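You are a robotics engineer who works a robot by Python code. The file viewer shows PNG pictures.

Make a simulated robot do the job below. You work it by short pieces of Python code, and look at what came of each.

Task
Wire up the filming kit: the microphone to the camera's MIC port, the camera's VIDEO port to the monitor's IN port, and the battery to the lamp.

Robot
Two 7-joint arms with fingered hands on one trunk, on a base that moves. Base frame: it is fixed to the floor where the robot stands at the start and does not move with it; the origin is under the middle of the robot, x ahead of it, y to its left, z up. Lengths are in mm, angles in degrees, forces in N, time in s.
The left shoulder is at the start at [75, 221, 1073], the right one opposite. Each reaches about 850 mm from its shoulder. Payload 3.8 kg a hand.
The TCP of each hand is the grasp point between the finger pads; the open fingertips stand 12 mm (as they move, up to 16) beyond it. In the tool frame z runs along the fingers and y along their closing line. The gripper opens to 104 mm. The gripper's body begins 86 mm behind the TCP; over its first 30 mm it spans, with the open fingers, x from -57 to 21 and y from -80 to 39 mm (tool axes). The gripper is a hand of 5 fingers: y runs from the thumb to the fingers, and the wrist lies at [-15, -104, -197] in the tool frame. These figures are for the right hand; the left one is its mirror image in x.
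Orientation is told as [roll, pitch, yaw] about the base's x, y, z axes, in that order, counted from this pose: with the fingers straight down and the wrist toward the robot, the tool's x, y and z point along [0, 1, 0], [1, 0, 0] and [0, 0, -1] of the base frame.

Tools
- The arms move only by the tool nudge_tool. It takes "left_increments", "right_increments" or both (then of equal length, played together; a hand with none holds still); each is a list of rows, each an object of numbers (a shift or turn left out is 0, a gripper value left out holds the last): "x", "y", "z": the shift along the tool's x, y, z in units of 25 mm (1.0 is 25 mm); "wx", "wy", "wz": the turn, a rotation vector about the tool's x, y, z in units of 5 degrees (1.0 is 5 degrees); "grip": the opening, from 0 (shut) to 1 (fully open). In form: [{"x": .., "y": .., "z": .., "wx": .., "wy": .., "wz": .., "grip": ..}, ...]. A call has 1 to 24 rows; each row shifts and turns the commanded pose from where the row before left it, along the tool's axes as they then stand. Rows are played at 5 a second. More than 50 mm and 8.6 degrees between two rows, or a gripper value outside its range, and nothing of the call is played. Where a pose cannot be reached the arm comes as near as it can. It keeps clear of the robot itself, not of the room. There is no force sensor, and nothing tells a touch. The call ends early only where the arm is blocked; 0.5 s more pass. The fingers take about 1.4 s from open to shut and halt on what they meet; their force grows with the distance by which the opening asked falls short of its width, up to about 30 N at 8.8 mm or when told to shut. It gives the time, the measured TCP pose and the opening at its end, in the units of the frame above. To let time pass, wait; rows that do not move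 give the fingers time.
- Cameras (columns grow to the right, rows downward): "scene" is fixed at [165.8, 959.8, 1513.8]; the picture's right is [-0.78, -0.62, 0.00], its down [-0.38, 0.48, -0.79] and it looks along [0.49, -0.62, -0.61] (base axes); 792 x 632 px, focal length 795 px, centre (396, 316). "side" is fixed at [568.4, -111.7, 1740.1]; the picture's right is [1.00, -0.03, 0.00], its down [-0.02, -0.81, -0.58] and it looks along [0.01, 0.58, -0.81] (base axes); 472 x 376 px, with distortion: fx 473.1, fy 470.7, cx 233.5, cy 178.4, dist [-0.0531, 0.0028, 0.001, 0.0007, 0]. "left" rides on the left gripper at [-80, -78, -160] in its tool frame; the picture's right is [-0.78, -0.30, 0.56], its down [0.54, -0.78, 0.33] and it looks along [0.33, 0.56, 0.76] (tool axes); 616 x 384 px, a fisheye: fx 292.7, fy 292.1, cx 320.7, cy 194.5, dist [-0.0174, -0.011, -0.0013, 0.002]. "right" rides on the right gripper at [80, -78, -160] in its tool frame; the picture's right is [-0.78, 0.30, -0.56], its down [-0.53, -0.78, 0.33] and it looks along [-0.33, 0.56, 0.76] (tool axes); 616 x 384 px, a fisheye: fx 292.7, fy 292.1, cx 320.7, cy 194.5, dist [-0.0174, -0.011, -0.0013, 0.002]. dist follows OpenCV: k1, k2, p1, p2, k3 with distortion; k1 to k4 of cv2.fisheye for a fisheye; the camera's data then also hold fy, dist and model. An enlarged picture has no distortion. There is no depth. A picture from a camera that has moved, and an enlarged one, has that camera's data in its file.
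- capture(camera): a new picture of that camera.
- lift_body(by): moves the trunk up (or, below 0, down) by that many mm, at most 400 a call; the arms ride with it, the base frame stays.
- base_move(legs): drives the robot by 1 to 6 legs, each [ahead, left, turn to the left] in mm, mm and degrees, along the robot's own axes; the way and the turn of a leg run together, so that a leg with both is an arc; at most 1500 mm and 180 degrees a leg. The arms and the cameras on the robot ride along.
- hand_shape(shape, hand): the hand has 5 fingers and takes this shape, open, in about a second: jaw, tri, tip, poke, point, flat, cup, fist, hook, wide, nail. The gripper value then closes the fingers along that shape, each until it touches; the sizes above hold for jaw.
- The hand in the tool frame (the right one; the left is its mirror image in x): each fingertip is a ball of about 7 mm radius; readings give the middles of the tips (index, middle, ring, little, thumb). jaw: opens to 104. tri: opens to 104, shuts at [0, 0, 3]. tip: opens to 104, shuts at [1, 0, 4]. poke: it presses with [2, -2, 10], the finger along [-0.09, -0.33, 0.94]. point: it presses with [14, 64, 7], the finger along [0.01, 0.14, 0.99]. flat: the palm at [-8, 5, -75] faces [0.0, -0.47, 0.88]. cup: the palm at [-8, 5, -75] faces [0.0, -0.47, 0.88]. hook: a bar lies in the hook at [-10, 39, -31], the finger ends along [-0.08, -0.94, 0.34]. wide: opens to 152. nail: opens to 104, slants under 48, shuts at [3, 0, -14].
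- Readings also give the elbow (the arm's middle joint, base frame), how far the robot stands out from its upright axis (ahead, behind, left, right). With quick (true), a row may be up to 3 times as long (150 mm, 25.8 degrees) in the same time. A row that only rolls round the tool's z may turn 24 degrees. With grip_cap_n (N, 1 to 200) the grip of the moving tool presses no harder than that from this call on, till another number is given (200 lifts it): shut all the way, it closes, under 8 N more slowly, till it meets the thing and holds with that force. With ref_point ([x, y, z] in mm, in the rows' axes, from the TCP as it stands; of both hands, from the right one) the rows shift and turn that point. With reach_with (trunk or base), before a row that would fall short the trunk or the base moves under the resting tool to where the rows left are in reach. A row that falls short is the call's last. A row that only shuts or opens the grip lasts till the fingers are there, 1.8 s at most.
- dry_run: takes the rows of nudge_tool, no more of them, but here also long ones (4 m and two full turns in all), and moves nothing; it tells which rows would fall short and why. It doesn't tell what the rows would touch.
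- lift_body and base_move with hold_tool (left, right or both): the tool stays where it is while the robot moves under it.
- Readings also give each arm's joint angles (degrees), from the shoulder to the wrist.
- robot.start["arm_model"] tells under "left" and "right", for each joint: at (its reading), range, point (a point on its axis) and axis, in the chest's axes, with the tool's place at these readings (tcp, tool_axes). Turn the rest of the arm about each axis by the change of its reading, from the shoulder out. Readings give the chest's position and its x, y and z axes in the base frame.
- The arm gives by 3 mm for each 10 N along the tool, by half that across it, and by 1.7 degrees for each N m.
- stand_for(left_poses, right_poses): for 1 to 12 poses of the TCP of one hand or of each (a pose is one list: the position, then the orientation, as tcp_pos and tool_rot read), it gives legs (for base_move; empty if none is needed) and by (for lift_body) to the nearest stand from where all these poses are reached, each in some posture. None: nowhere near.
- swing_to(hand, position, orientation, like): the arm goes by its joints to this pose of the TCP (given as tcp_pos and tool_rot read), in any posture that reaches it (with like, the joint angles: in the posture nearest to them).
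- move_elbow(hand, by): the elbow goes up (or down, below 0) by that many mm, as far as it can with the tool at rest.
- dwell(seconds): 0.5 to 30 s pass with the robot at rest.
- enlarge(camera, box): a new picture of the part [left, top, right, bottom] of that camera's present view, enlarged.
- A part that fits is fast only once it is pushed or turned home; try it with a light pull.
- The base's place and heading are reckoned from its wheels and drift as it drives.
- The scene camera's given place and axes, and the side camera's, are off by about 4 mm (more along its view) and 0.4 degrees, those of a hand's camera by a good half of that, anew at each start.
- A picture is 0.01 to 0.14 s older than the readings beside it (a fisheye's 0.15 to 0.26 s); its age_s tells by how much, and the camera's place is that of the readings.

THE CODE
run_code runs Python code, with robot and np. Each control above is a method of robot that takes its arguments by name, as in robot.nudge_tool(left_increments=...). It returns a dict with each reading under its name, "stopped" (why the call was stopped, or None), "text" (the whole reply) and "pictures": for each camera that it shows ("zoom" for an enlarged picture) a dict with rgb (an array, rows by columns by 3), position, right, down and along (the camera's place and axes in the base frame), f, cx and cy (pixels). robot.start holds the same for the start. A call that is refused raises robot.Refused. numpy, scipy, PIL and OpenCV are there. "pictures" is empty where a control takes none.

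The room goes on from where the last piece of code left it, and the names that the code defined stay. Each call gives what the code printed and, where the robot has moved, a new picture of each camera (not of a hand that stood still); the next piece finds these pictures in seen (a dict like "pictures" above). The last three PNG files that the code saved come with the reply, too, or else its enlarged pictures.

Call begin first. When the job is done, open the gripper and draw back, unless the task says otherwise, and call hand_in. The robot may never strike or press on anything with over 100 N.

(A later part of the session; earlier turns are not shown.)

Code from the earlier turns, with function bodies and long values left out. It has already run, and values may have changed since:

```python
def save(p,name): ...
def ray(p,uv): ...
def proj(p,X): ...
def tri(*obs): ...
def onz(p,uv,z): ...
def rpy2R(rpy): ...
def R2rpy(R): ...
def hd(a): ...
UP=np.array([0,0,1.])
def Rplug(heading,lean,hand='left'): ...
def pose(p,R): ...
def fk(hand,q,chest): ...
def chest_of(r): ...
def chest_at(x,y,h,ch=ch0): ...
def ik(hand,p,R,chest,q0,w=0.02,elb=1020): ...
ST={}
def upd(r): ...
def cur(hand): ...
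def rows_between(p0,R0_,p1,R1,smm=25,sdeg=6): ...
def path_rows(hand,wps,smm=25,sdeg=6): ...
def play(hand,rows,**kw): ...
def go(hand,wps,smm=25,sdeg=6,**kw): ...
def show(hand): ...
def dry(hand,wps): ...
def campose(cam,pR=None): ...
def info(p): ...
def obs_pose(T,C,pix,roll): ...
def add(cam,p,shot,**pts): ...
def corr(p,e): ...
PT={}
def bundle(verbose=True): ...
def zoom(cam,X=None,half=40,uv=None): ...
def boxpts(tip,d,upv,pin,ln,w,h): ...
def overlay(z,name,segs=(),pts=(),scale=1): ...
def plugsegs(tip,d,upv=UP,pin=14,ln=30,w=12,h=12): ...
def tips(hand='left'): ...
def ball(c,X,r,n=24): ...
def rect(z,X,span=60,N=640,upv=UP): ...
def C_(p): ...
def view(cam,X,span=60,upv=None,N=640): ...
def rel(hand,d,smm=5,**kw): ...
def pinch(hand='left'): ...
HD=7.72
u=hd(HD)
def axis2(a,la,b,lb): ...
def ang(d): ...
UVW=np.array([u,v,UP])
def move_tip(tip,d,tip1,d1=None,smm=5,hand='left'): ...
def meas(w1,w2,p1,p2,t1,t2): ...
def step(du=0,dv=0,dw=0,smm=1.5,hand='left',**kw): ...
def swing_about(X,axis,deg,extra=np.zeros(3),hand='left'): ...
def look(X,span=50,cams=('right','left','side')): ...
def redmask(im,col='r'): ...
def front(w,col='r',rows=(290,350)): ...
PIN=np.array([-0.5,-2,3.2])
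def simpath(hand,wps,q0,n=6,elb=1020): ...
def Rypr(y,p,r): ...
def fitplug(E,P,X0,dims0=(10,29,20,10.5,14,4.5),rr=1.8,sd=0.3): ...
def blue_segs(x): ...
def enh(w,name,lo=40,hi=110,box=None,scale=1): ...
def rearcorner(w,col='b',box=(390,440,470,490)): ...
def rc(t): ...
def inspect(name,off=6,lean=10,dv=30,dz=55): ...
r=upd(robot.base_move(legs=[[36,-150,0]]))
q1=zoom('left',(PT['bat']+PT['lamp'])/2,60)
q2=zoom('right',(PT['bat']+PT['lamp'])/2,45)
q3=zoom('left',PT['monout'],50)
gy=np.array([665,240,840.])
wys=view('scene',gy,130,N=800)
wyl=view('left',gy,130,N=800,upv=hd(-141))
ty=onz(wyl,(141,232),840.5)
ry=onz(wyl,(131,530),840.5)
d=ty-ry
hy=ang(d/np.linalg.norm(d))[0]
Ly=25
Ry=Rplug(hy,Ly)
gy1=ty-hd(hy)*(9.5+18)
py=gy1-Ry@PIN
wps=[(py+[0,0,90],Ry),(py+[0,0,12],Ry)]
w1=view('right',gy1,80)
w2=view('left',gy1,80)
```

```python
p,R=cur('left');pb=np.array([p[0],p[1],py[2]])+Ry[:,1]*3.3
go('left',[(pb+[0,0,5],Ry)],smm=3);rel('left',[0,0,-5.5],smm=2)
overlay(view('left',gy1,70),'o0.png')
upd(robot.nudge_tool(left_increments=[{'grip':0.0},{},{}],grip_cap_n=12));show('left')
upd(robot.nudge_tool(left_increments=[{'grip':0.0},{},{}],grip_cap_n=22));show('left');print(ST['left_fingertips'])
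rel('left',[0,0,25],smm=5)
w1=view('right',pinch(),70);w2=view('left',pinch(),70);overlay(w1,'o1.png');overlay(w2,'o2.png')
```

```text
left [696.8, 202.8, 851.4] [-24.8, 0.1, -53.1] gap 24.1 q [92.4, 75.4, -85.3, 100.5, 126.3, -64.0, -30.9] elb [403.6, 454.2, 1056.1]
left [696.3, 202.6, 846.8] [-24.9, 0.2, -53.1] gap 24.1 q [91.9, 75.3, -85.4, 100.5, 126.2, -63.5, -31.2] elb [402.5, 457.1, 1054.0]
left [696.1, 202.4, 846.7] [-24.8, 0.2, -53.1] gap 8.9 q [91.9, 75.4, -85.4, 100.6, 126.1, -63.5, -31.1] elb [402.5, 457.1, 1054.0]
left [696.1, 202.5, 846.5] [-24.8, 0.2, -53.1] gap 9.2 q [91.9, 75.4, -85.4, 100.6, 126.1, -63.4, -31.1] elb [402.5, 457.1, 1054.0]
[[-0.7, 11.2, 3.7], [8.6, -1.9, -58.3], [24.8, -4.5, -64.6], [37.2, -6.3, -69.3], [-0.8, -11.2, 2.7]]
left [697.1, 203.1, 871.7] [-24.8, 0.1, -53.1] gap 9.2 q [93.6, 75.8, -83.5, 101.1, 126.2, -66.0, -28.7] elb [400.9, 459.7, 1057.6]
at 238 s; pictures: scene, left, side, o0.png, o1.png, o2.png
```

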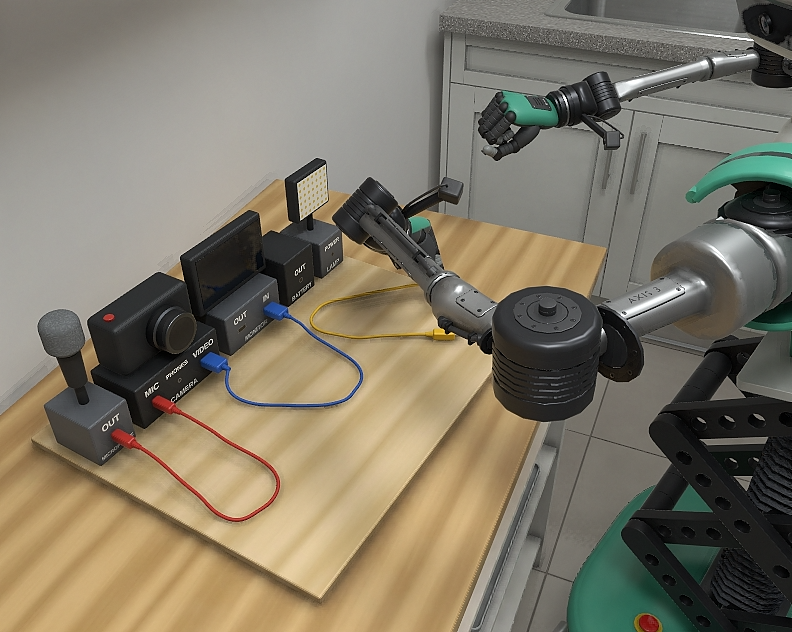

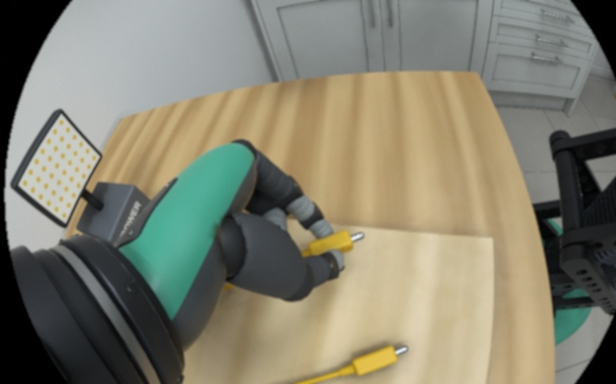

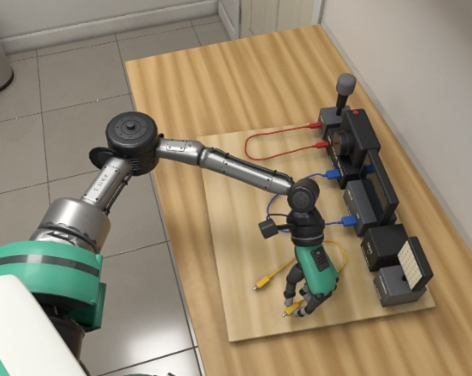

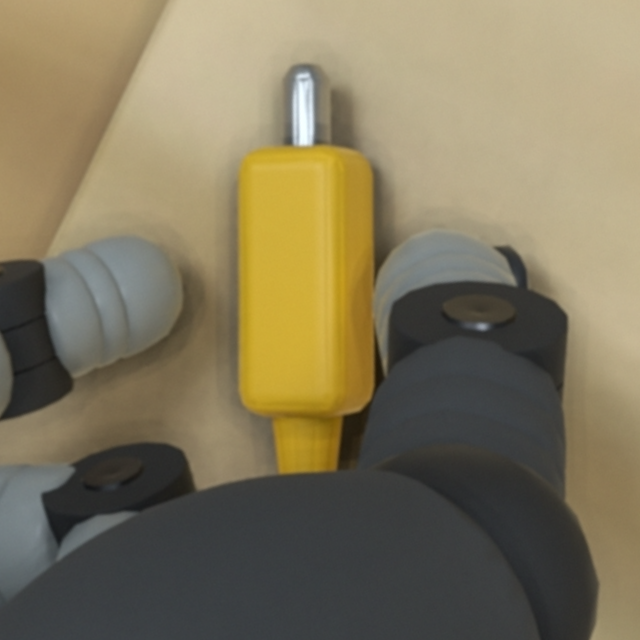

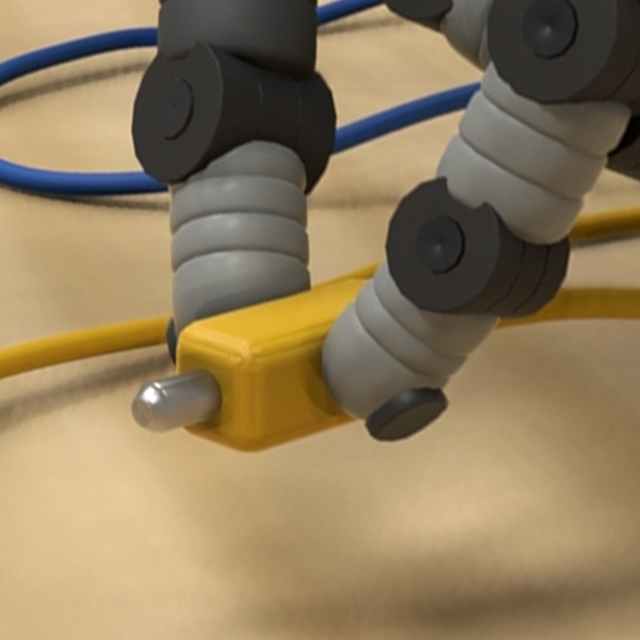

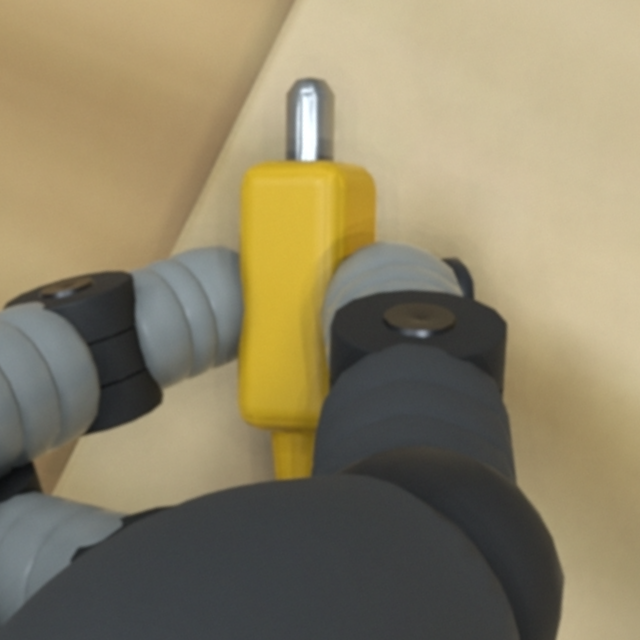

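```python
go('left',[([705,200,930],Rplug(-125,Ly))],smm=10,sdeg=4)
go('left',[([750,215,935],Rplug(-65,Ly))],smm=10,sdeg=4)
overlay(view('side',[730,300,860],330,N=800),'o0.png')
overlay(view('right',[730,300,870],300,N=800),'o1.png')
```

```text
left [703.9, 200.7, 927.9] [-25.2, -0.1, -35.3] gap 8.6 q [97.9, 82.0, -79.6, 110.0, 119.4, -60.6, -5.2] elb [371.3, 466.9, 1070.6]
left [749.7, 214.9, 935.4] [-25.1, 0.0, 25.3] gap 8.6 q [97.0, 83.5, -77.0, 128.6, 63.2, -63.6, 84.8] elb [365.5, 467.2, 1073.7]
at 244 s; pictures: scene, left, side, o0.png, o1.png
```

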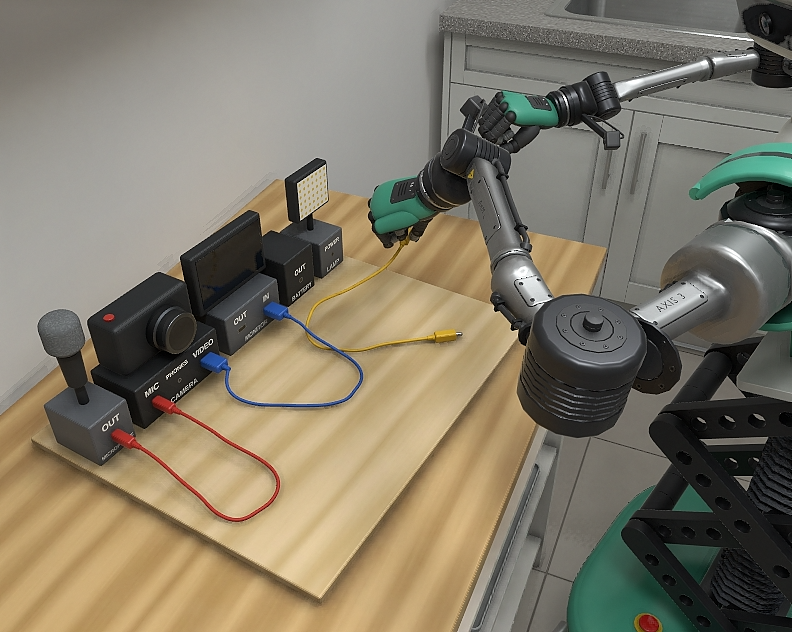

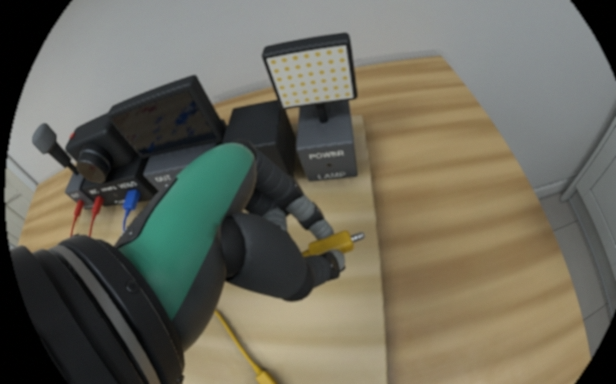

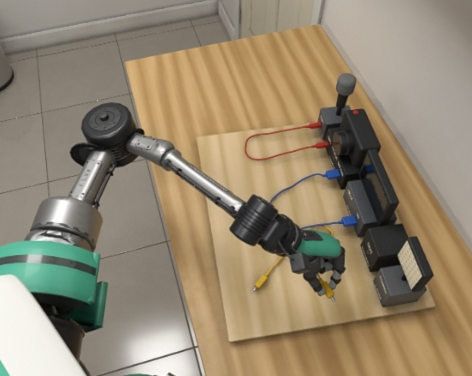

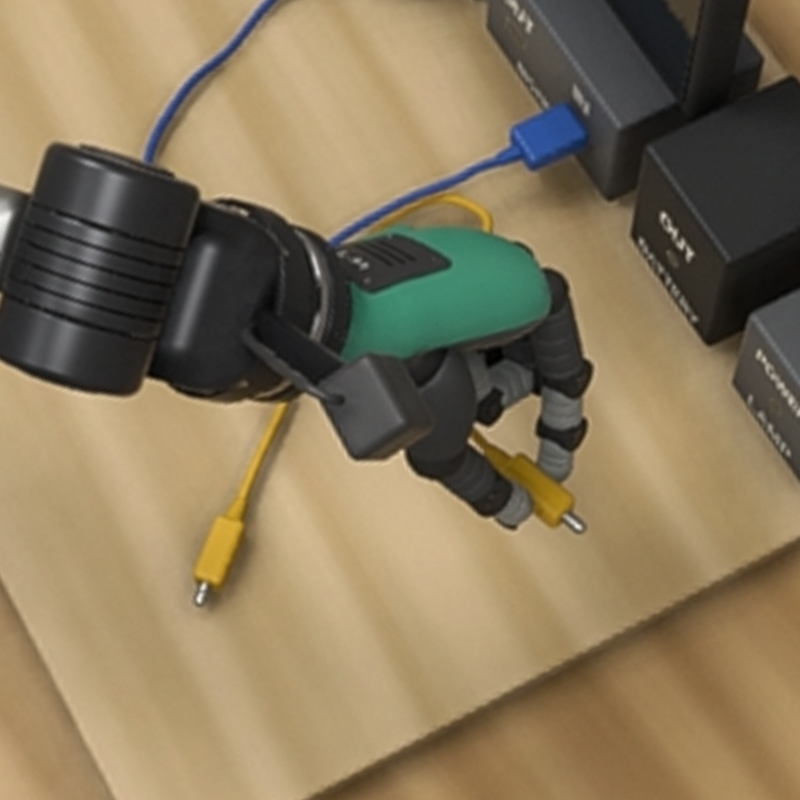

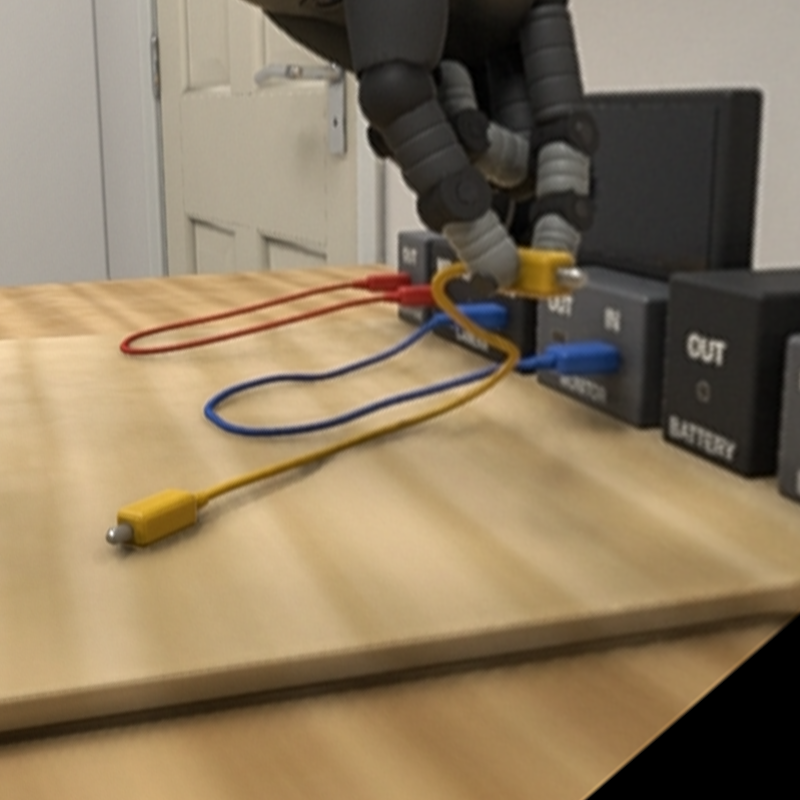

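```python
go('left',[([785,235,945],Rplug(-20,Ly))],smm=10,sdeg=4)
go('left',[([800,275,935],Rplug(HD+2,Ly))],smm=10,sdeg=4)
overlay(view('right',[730,300,870],300,N=800),'o1.png')
```

```text
left [784.7, 235.1, 944.0] [-25.0, -0.1, 69.8] gap 8.6 q [98.6, 63.0, -77.5, 120.7, 48.3, -101.6, 127.8] elb [458.6, 431.7, 1067.8]
left [802.0, 273.9, 935.0] [-25.0, 0.2, 99.5] gap 8.6 q [106.5, 53.2, -87.6, 105.7, 53.3, -115.1, 150.1] elb [499.6, 398.5, 1082.0]
at 248 s; pictures: scene, left, side, o1.png
```

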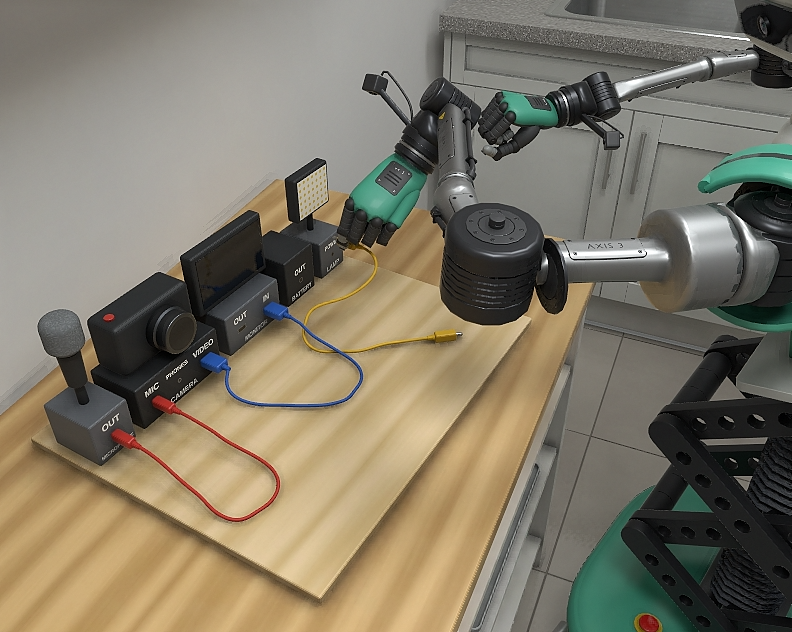

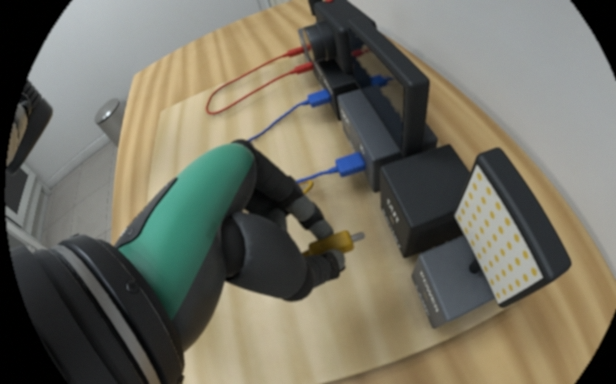

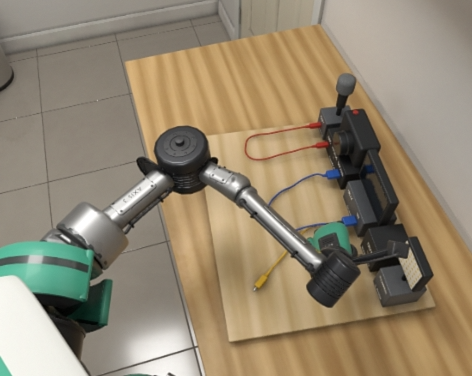

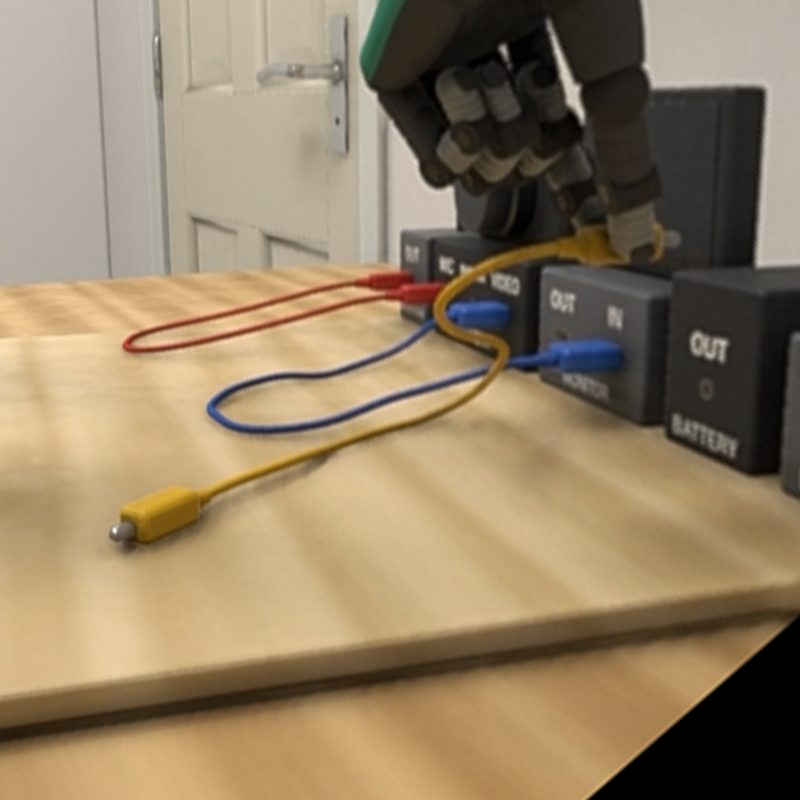

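```python
RIy=Rplug(HD+2.5,Ly)
OFF=np.array([-1.5,1.5,0])
tgt=PT['bat']+OFF-u*(22+26.5)+UP*2.5
go('left',[(tgt-RIy@PIN+UP*25-u*8,RIy),(tgt-RIy@PIN,RIy)],smm=8,sdeg=3)
upd(robot.move_elbow(hand='left',by=25));show('left')
w1,w2=look(PT['bat']-u*32,90,('right','left'));print(ST['left_fingertips'])
```

```text
left [808.4, 317.8, 870.4] [-24.7, -0.3, 100.4] gap 8.6 q [100.8, 57.3, -91.8, 103.4, 48.2, -106.1, 150.4] elb [485.4, 414.1, 1063.7]
left [808.7, 317.7, 870.6] [-24.7, -0.3, 100.4] gap 8.6 q [108.7, 56.8, -101.4, 103.4, 52.3, -103.1, 153.0] elb [487.8, 412.2, 1082.7]
[[-0.7, 11.2, 3.7], [8.6, -1.9, -58.3], [25.9, -3.7, -65.2], [37.2, -6.3, -69.3], [-2.3, -12.1, 3.4]]
at 252 s; pictures: scene, left, side, o0.png, o1.png
```

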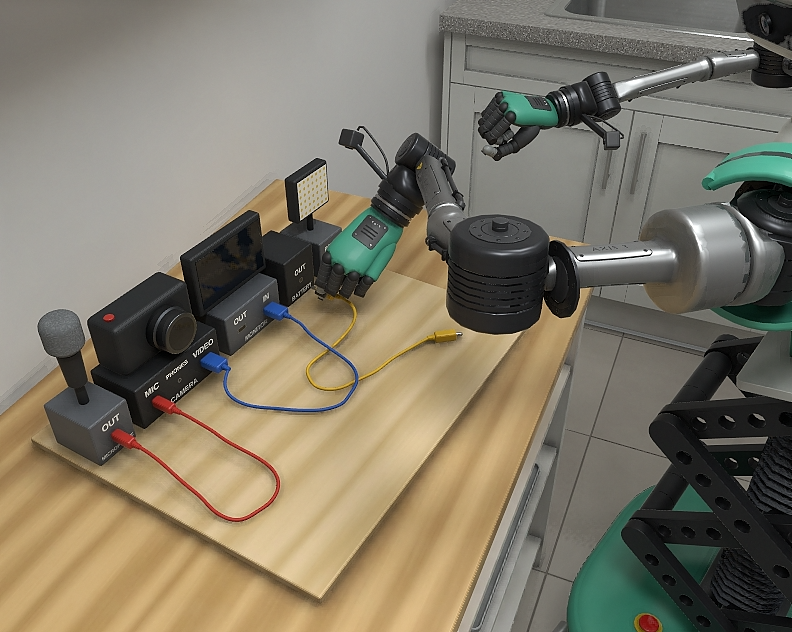

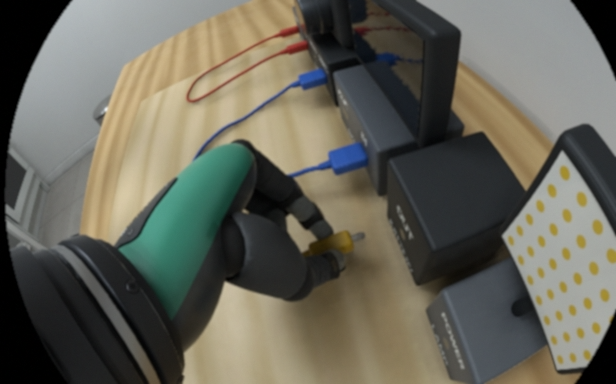

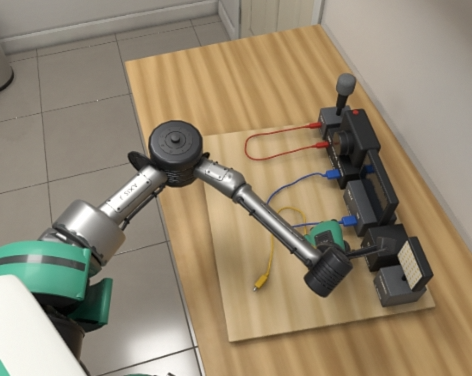

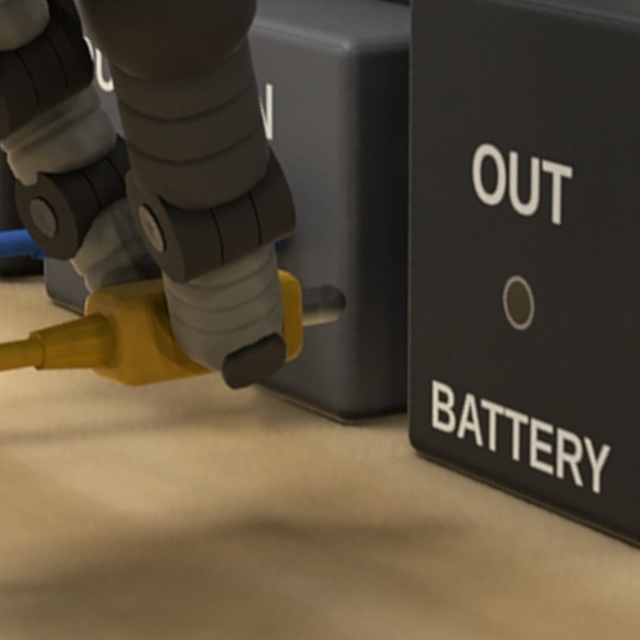

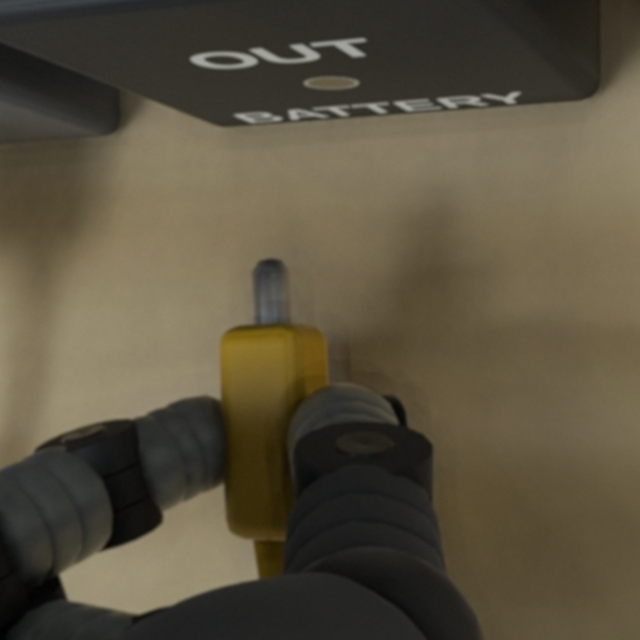

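```python
port,tip=meas(w1,w2,(518.5,303),(332,83),(345,303),(269,259))
d=axis2(w1,[(345,303),(35,351)],w2,[(269,259),(275.5,450)]);print(ang(d))
d=hd(HD+1.0)*np.sqrt(1-d[2]**2)+UP*d[2]
move_tip(tip,d,port-u*4,u,smm=4)
w1,w2=look(port-u*12,52,('right','left'));print(ST['left_fingertips'])
```

```text
port [862.35 317.93 862.92] 0.48 tip [836.88 323.56 863.98] 0.02 port-tip uvw [24.48 -9.   -1.05]
(np.float64(9.57), np.float64(0.85))
left [830.1, 310.3, 869.5] [-24.2, 0.0, 99.5] gap 8.6 q [107.8, 53.2, -100.5, 98.0, 52.6, -101.6, 150.6] elb [498.4, 396.9, 1082.4]
[[-0.7, 11.2, 3.7], [8.6, -1.9, -58.3], [25.9, -3.7, -65.2], [37.2, -6.3, -69.3], [-2.3, -12.1, 3.4]]
at 254 s; pictures: scene, left, side, o0.png, o1.png
```

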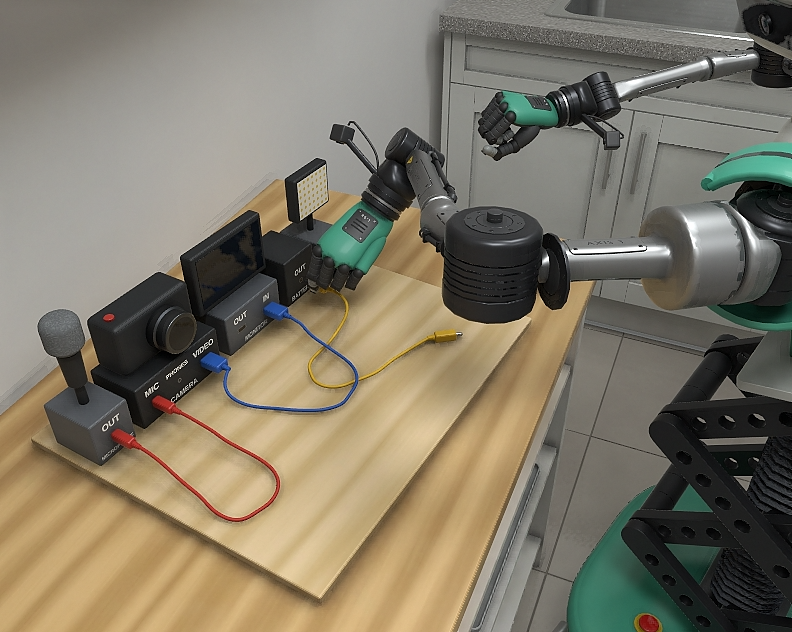

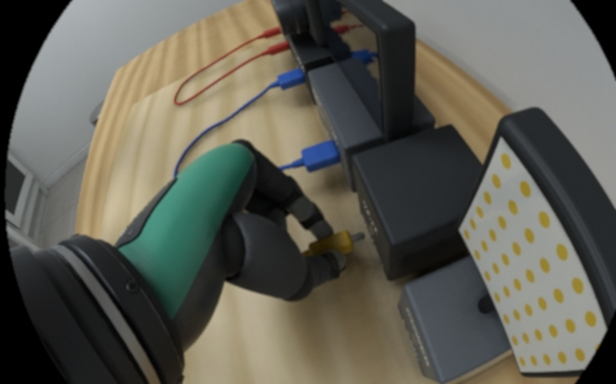

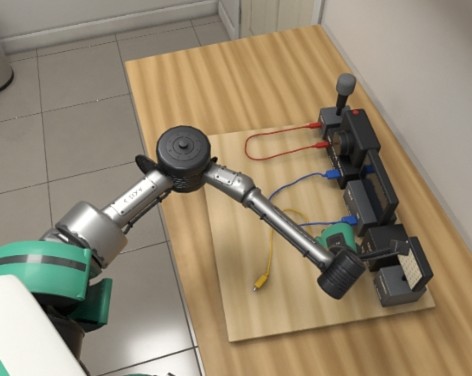

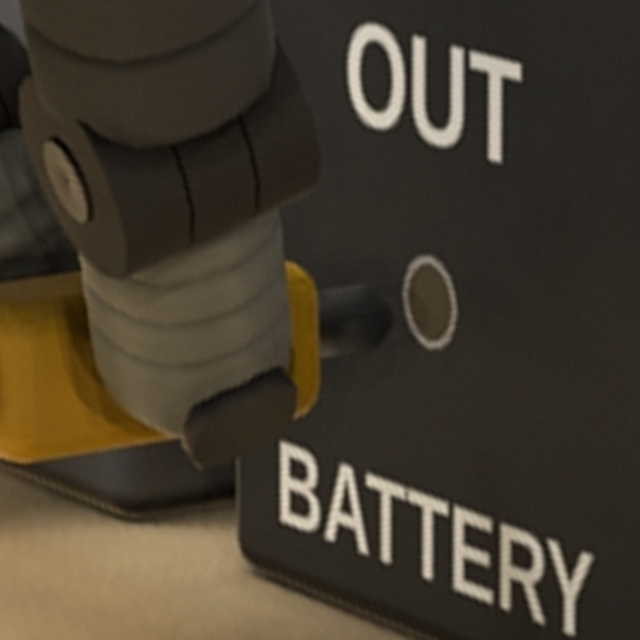

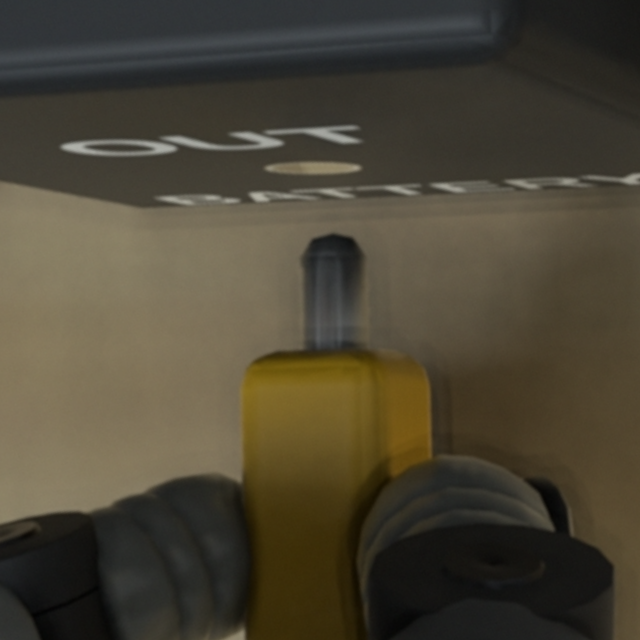

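```python
port,tip=meas(w1,w2,(430.5,302),(313.5,168.5),(385,316),(333,236))
e=UVW@(port-tip)
step(e[0]-1.2,e[1],e[2],smm=2)
w1,w2=look(port-u*9,44,('right','left'));print(ST['left_fingertips'])
```

```text
port [862.25 318.91 862.72] 0.49 tip [856.95 316.53 862.51] 0.49 port-tip uvw [5.57 1.65 0.21]
left [833.3, 313.1, 870.1] [-24.2, 0.0, 99.5] gap 8.6 q [107.8, 53.0, -100.4, 97.0, 52.4, -101.1, 150.0] elb [500.5, 398.0, 1083.8]
[[-0.7, 11.2, 3.7], [8.6, -1.9, -58.3], [25.9, -3.7, -65.2], [37.2, -6.3, -69.3], [-2.3, -12.1, 3.4]]
at 255 s; pictures: scene, left, side, o0.png, o1.png
```

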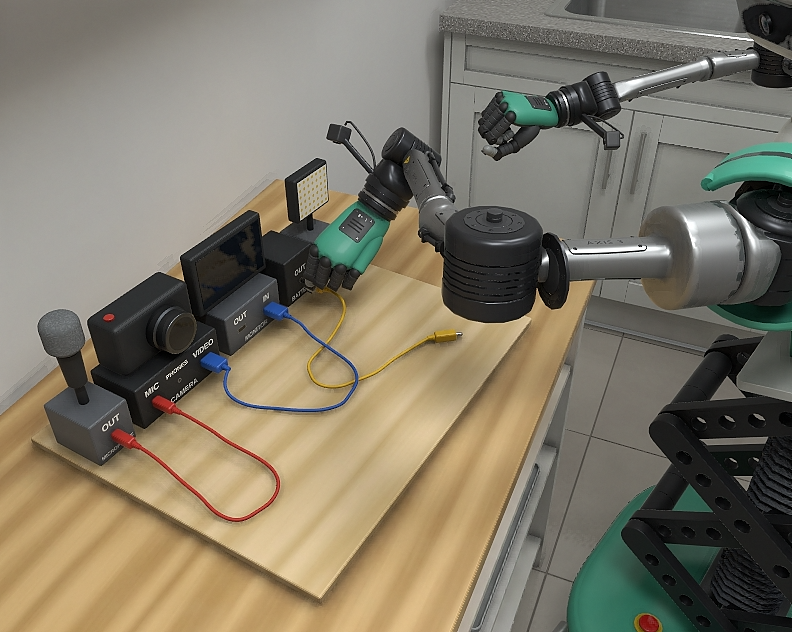

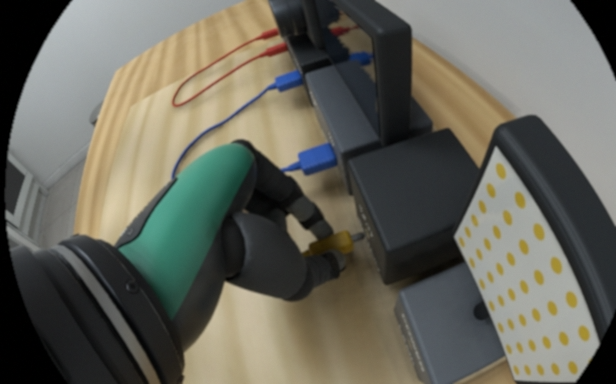

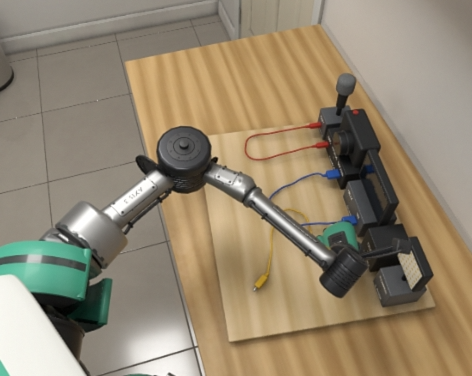

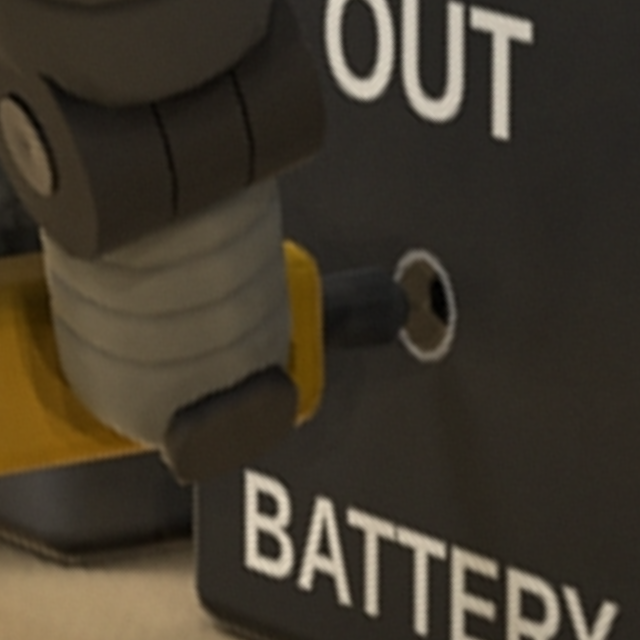

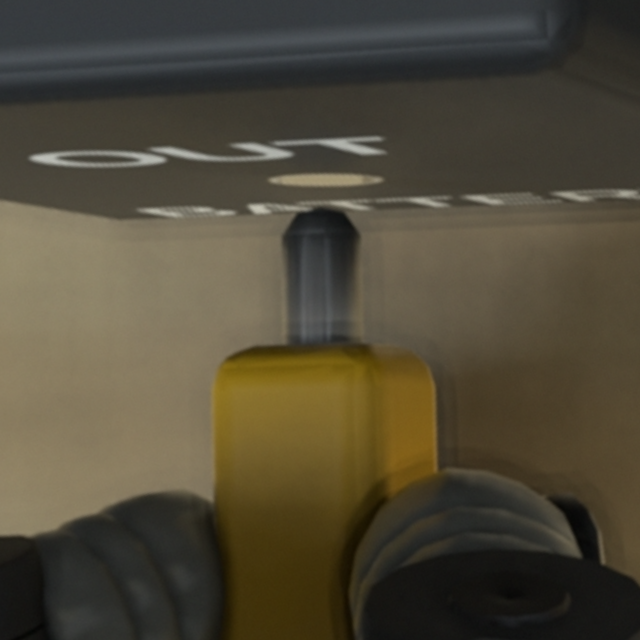

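```python
port,tip=meas(w1,w2,(424.5,305),(326,180),(400,303),(320,210))
e=UVW@(port-tip)
step(1,e[1],e[2],smm=2);step(6,0,-0.3)
w1,w2=look(port-u*14,56,('right','left'));print(ST['left_fingertips'])
```

```text
port [862.5  318.9  862.57] 0.53 tip [860.47 318.86 862.93] 0.43 port-tip uvw [ 2.01 -0.23 -0.36]
left [835.3, 312.3, 870.0] [-24.2, 0.0, 99.4] gap 8.6 q [108.9, 52.5, -102.2, 96.6, 53.2, -100.4, 150.5] elb [501.1, 398.0, 1084.3]
left [839.0, 312.7, 870.4] [-24.2, -0.1, 99.5] gap 7.9 q [108.7, 51.8, -101.9, 95.2, 53.2, -100.1, 149.8] elb [505.0, 391.9, 1088.9]
[[-1.7, 9.6, 4.5], [7.7, -3.1, -58.1], [25.9, -3.7, -65.2], [37.2, -6.3, -69.3], [-1.0, -11.1, 2.9]]
at 257 s; pictures: scene, left, side, o0.png, o1.png
```

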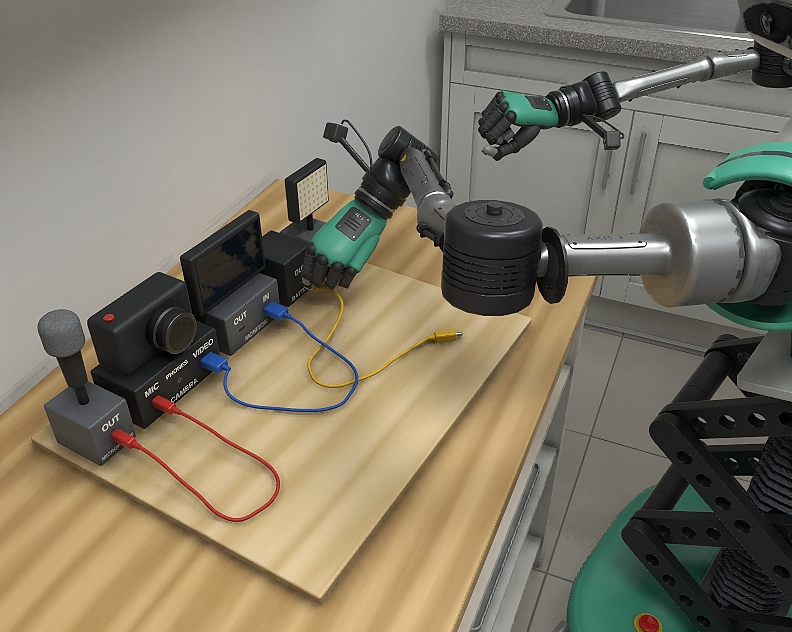

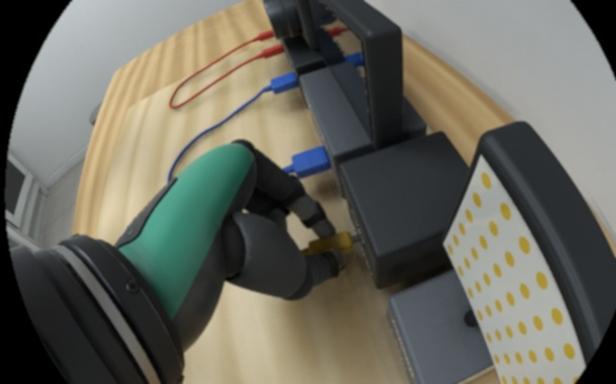

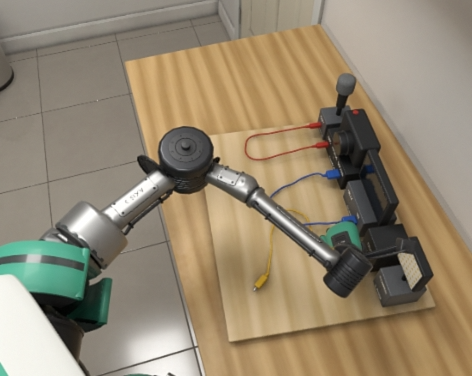

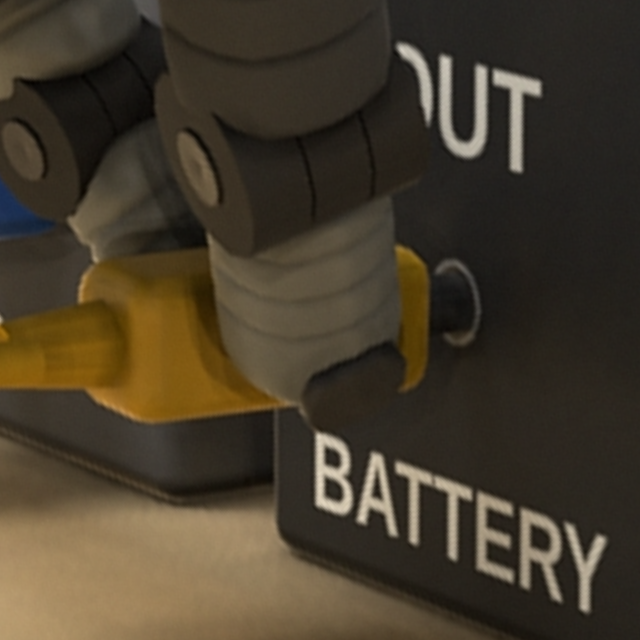

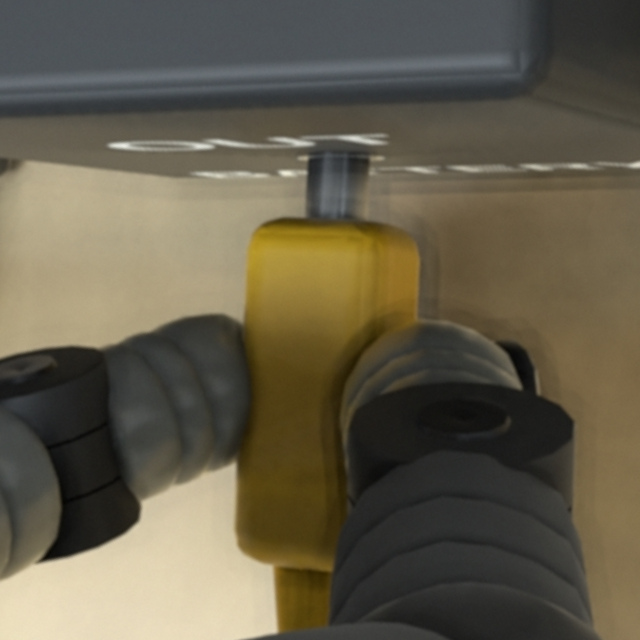

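```python
swing_about(port,UP,2.0,extra=-UP*0.6)
step(7,0,-0.4,smm=1)
w1,w2,w3=look(port-u*14,56,('right','left','scene'));print(ST['left_fingertips'])
```

```text
left [839.1, 312.5, 870.0] [-24.1, -0.1, 101.1] gap 7.9 q [108.4, 50.9, -101.7, 94.1, 53.7, -101.2, 150.8] elb [505.8, 389.9, 1087.2]
left [845.3, 312.6, 868.9] [-23.9, -0.2, 101.3] gap 7.9 q [108.2, 49.9, -101.4, 92.2, 53.7, -100.9, 150.0] elb [511.7, 388.2, 1087.2]
[[-1.7, 9.6, 4.5], [7.7, -3.1, -58.1], [25.9, -3.7, -65.2], [37.2, -6.3, -69.3], [-0.1, -10.9, 2.9]]
at 259 s; pictures: scene, left, side, o0.png, o1.png, o2.png
```

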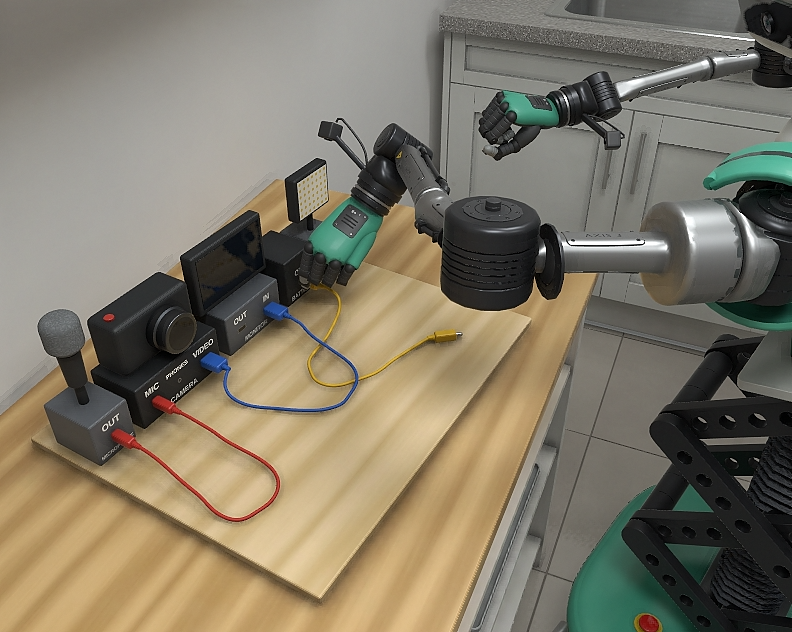

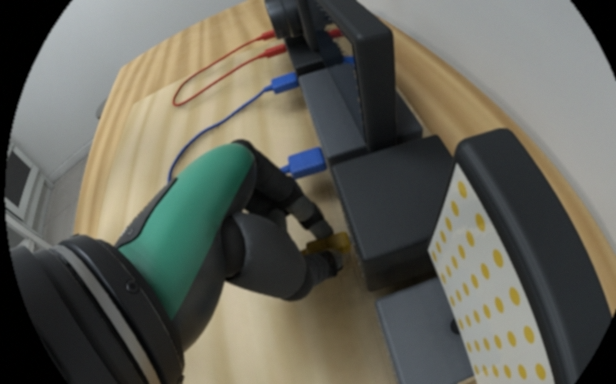

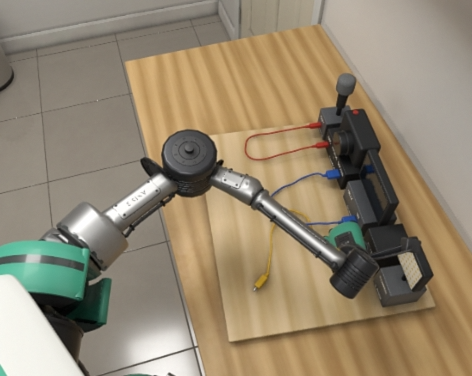

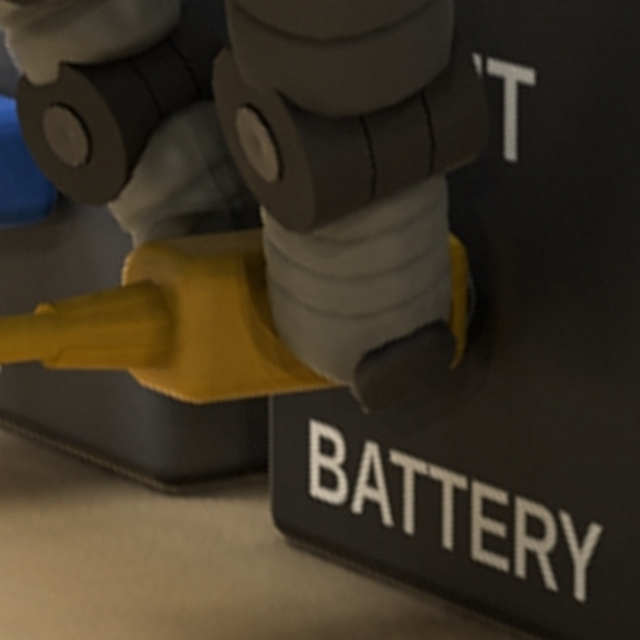

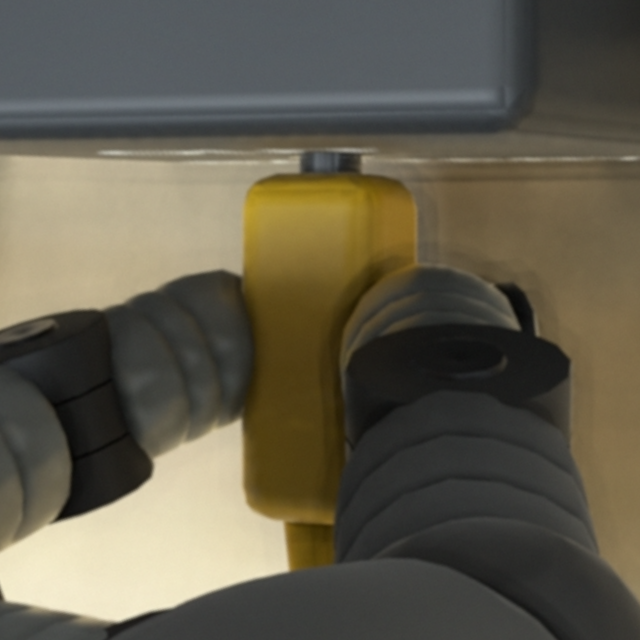

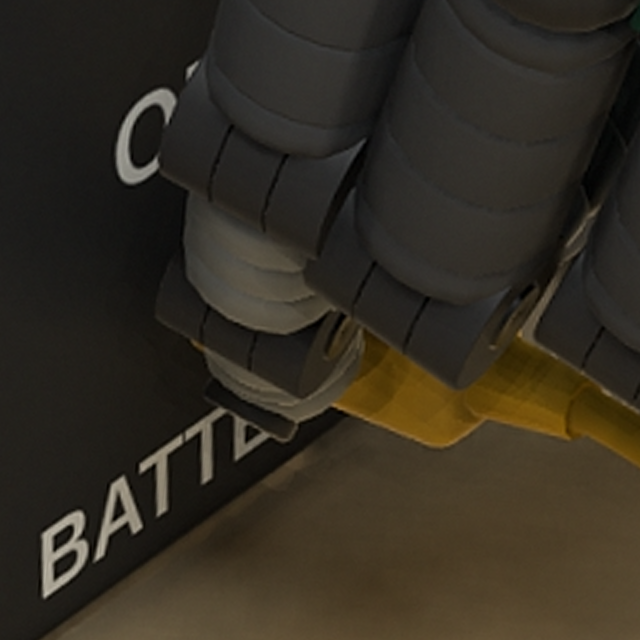

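```python
def ymask(im):
    a=im.astype(float);return (a[...,2]<0.33*a[...,0])&(a[...,0]>50)
def yc(w,box=(390,400,470,470)):
    m=ymask(w['rgb'])[box[1]:box[3],box[0]:box[2]];ys,xs=np.nonzero(m);yb=ys.max();return (xs[ys>=yb-2].mean()+box[0]).round(1),yb+box[1]
def rc(t): print(t,yc(view('scene',port-u*14,56)))
rc('now');step(3.5,0,-0.2,smm=1);rc('push');step(2,smm=1);rc('push')
w1,w2,w3=look(port-u*14,56,('right','left','scene'));print(ST['left_fingertips'])
```

```text
now (np.float64(438.9), np.int64(444))
left [845.5, 314.0, 869.3] [-23.8, -0.2, 101.3] gap 7.9 q [108.0, 49.4, -101.4, 91.3, 53.7, -100.7, 149.6] elb [514.3, 384.0, 1085.6]
push (np.float64(428.2), np.int64(453))
left [846.2, 314.5, 870.5] [-23.7, -0.3, 101.5] gap 7.8 q [107.9, 49.2, -101.3, 90.7, 53.8, -100.7, 149.4] elb [514.9, 385.2, 1087.0]
push (np.float64(425.8), np.int64(453))
[[-0.9, 11.0, 4.5], [7.7, -3.1, -58.1], [25.9, -3.7, -65.2], [37.2, -6.3, -69.3], [0.3, -10.1, 1.9]]
at 261 s; pictures: scene, side, o0.png, o1.png, o2.png
```

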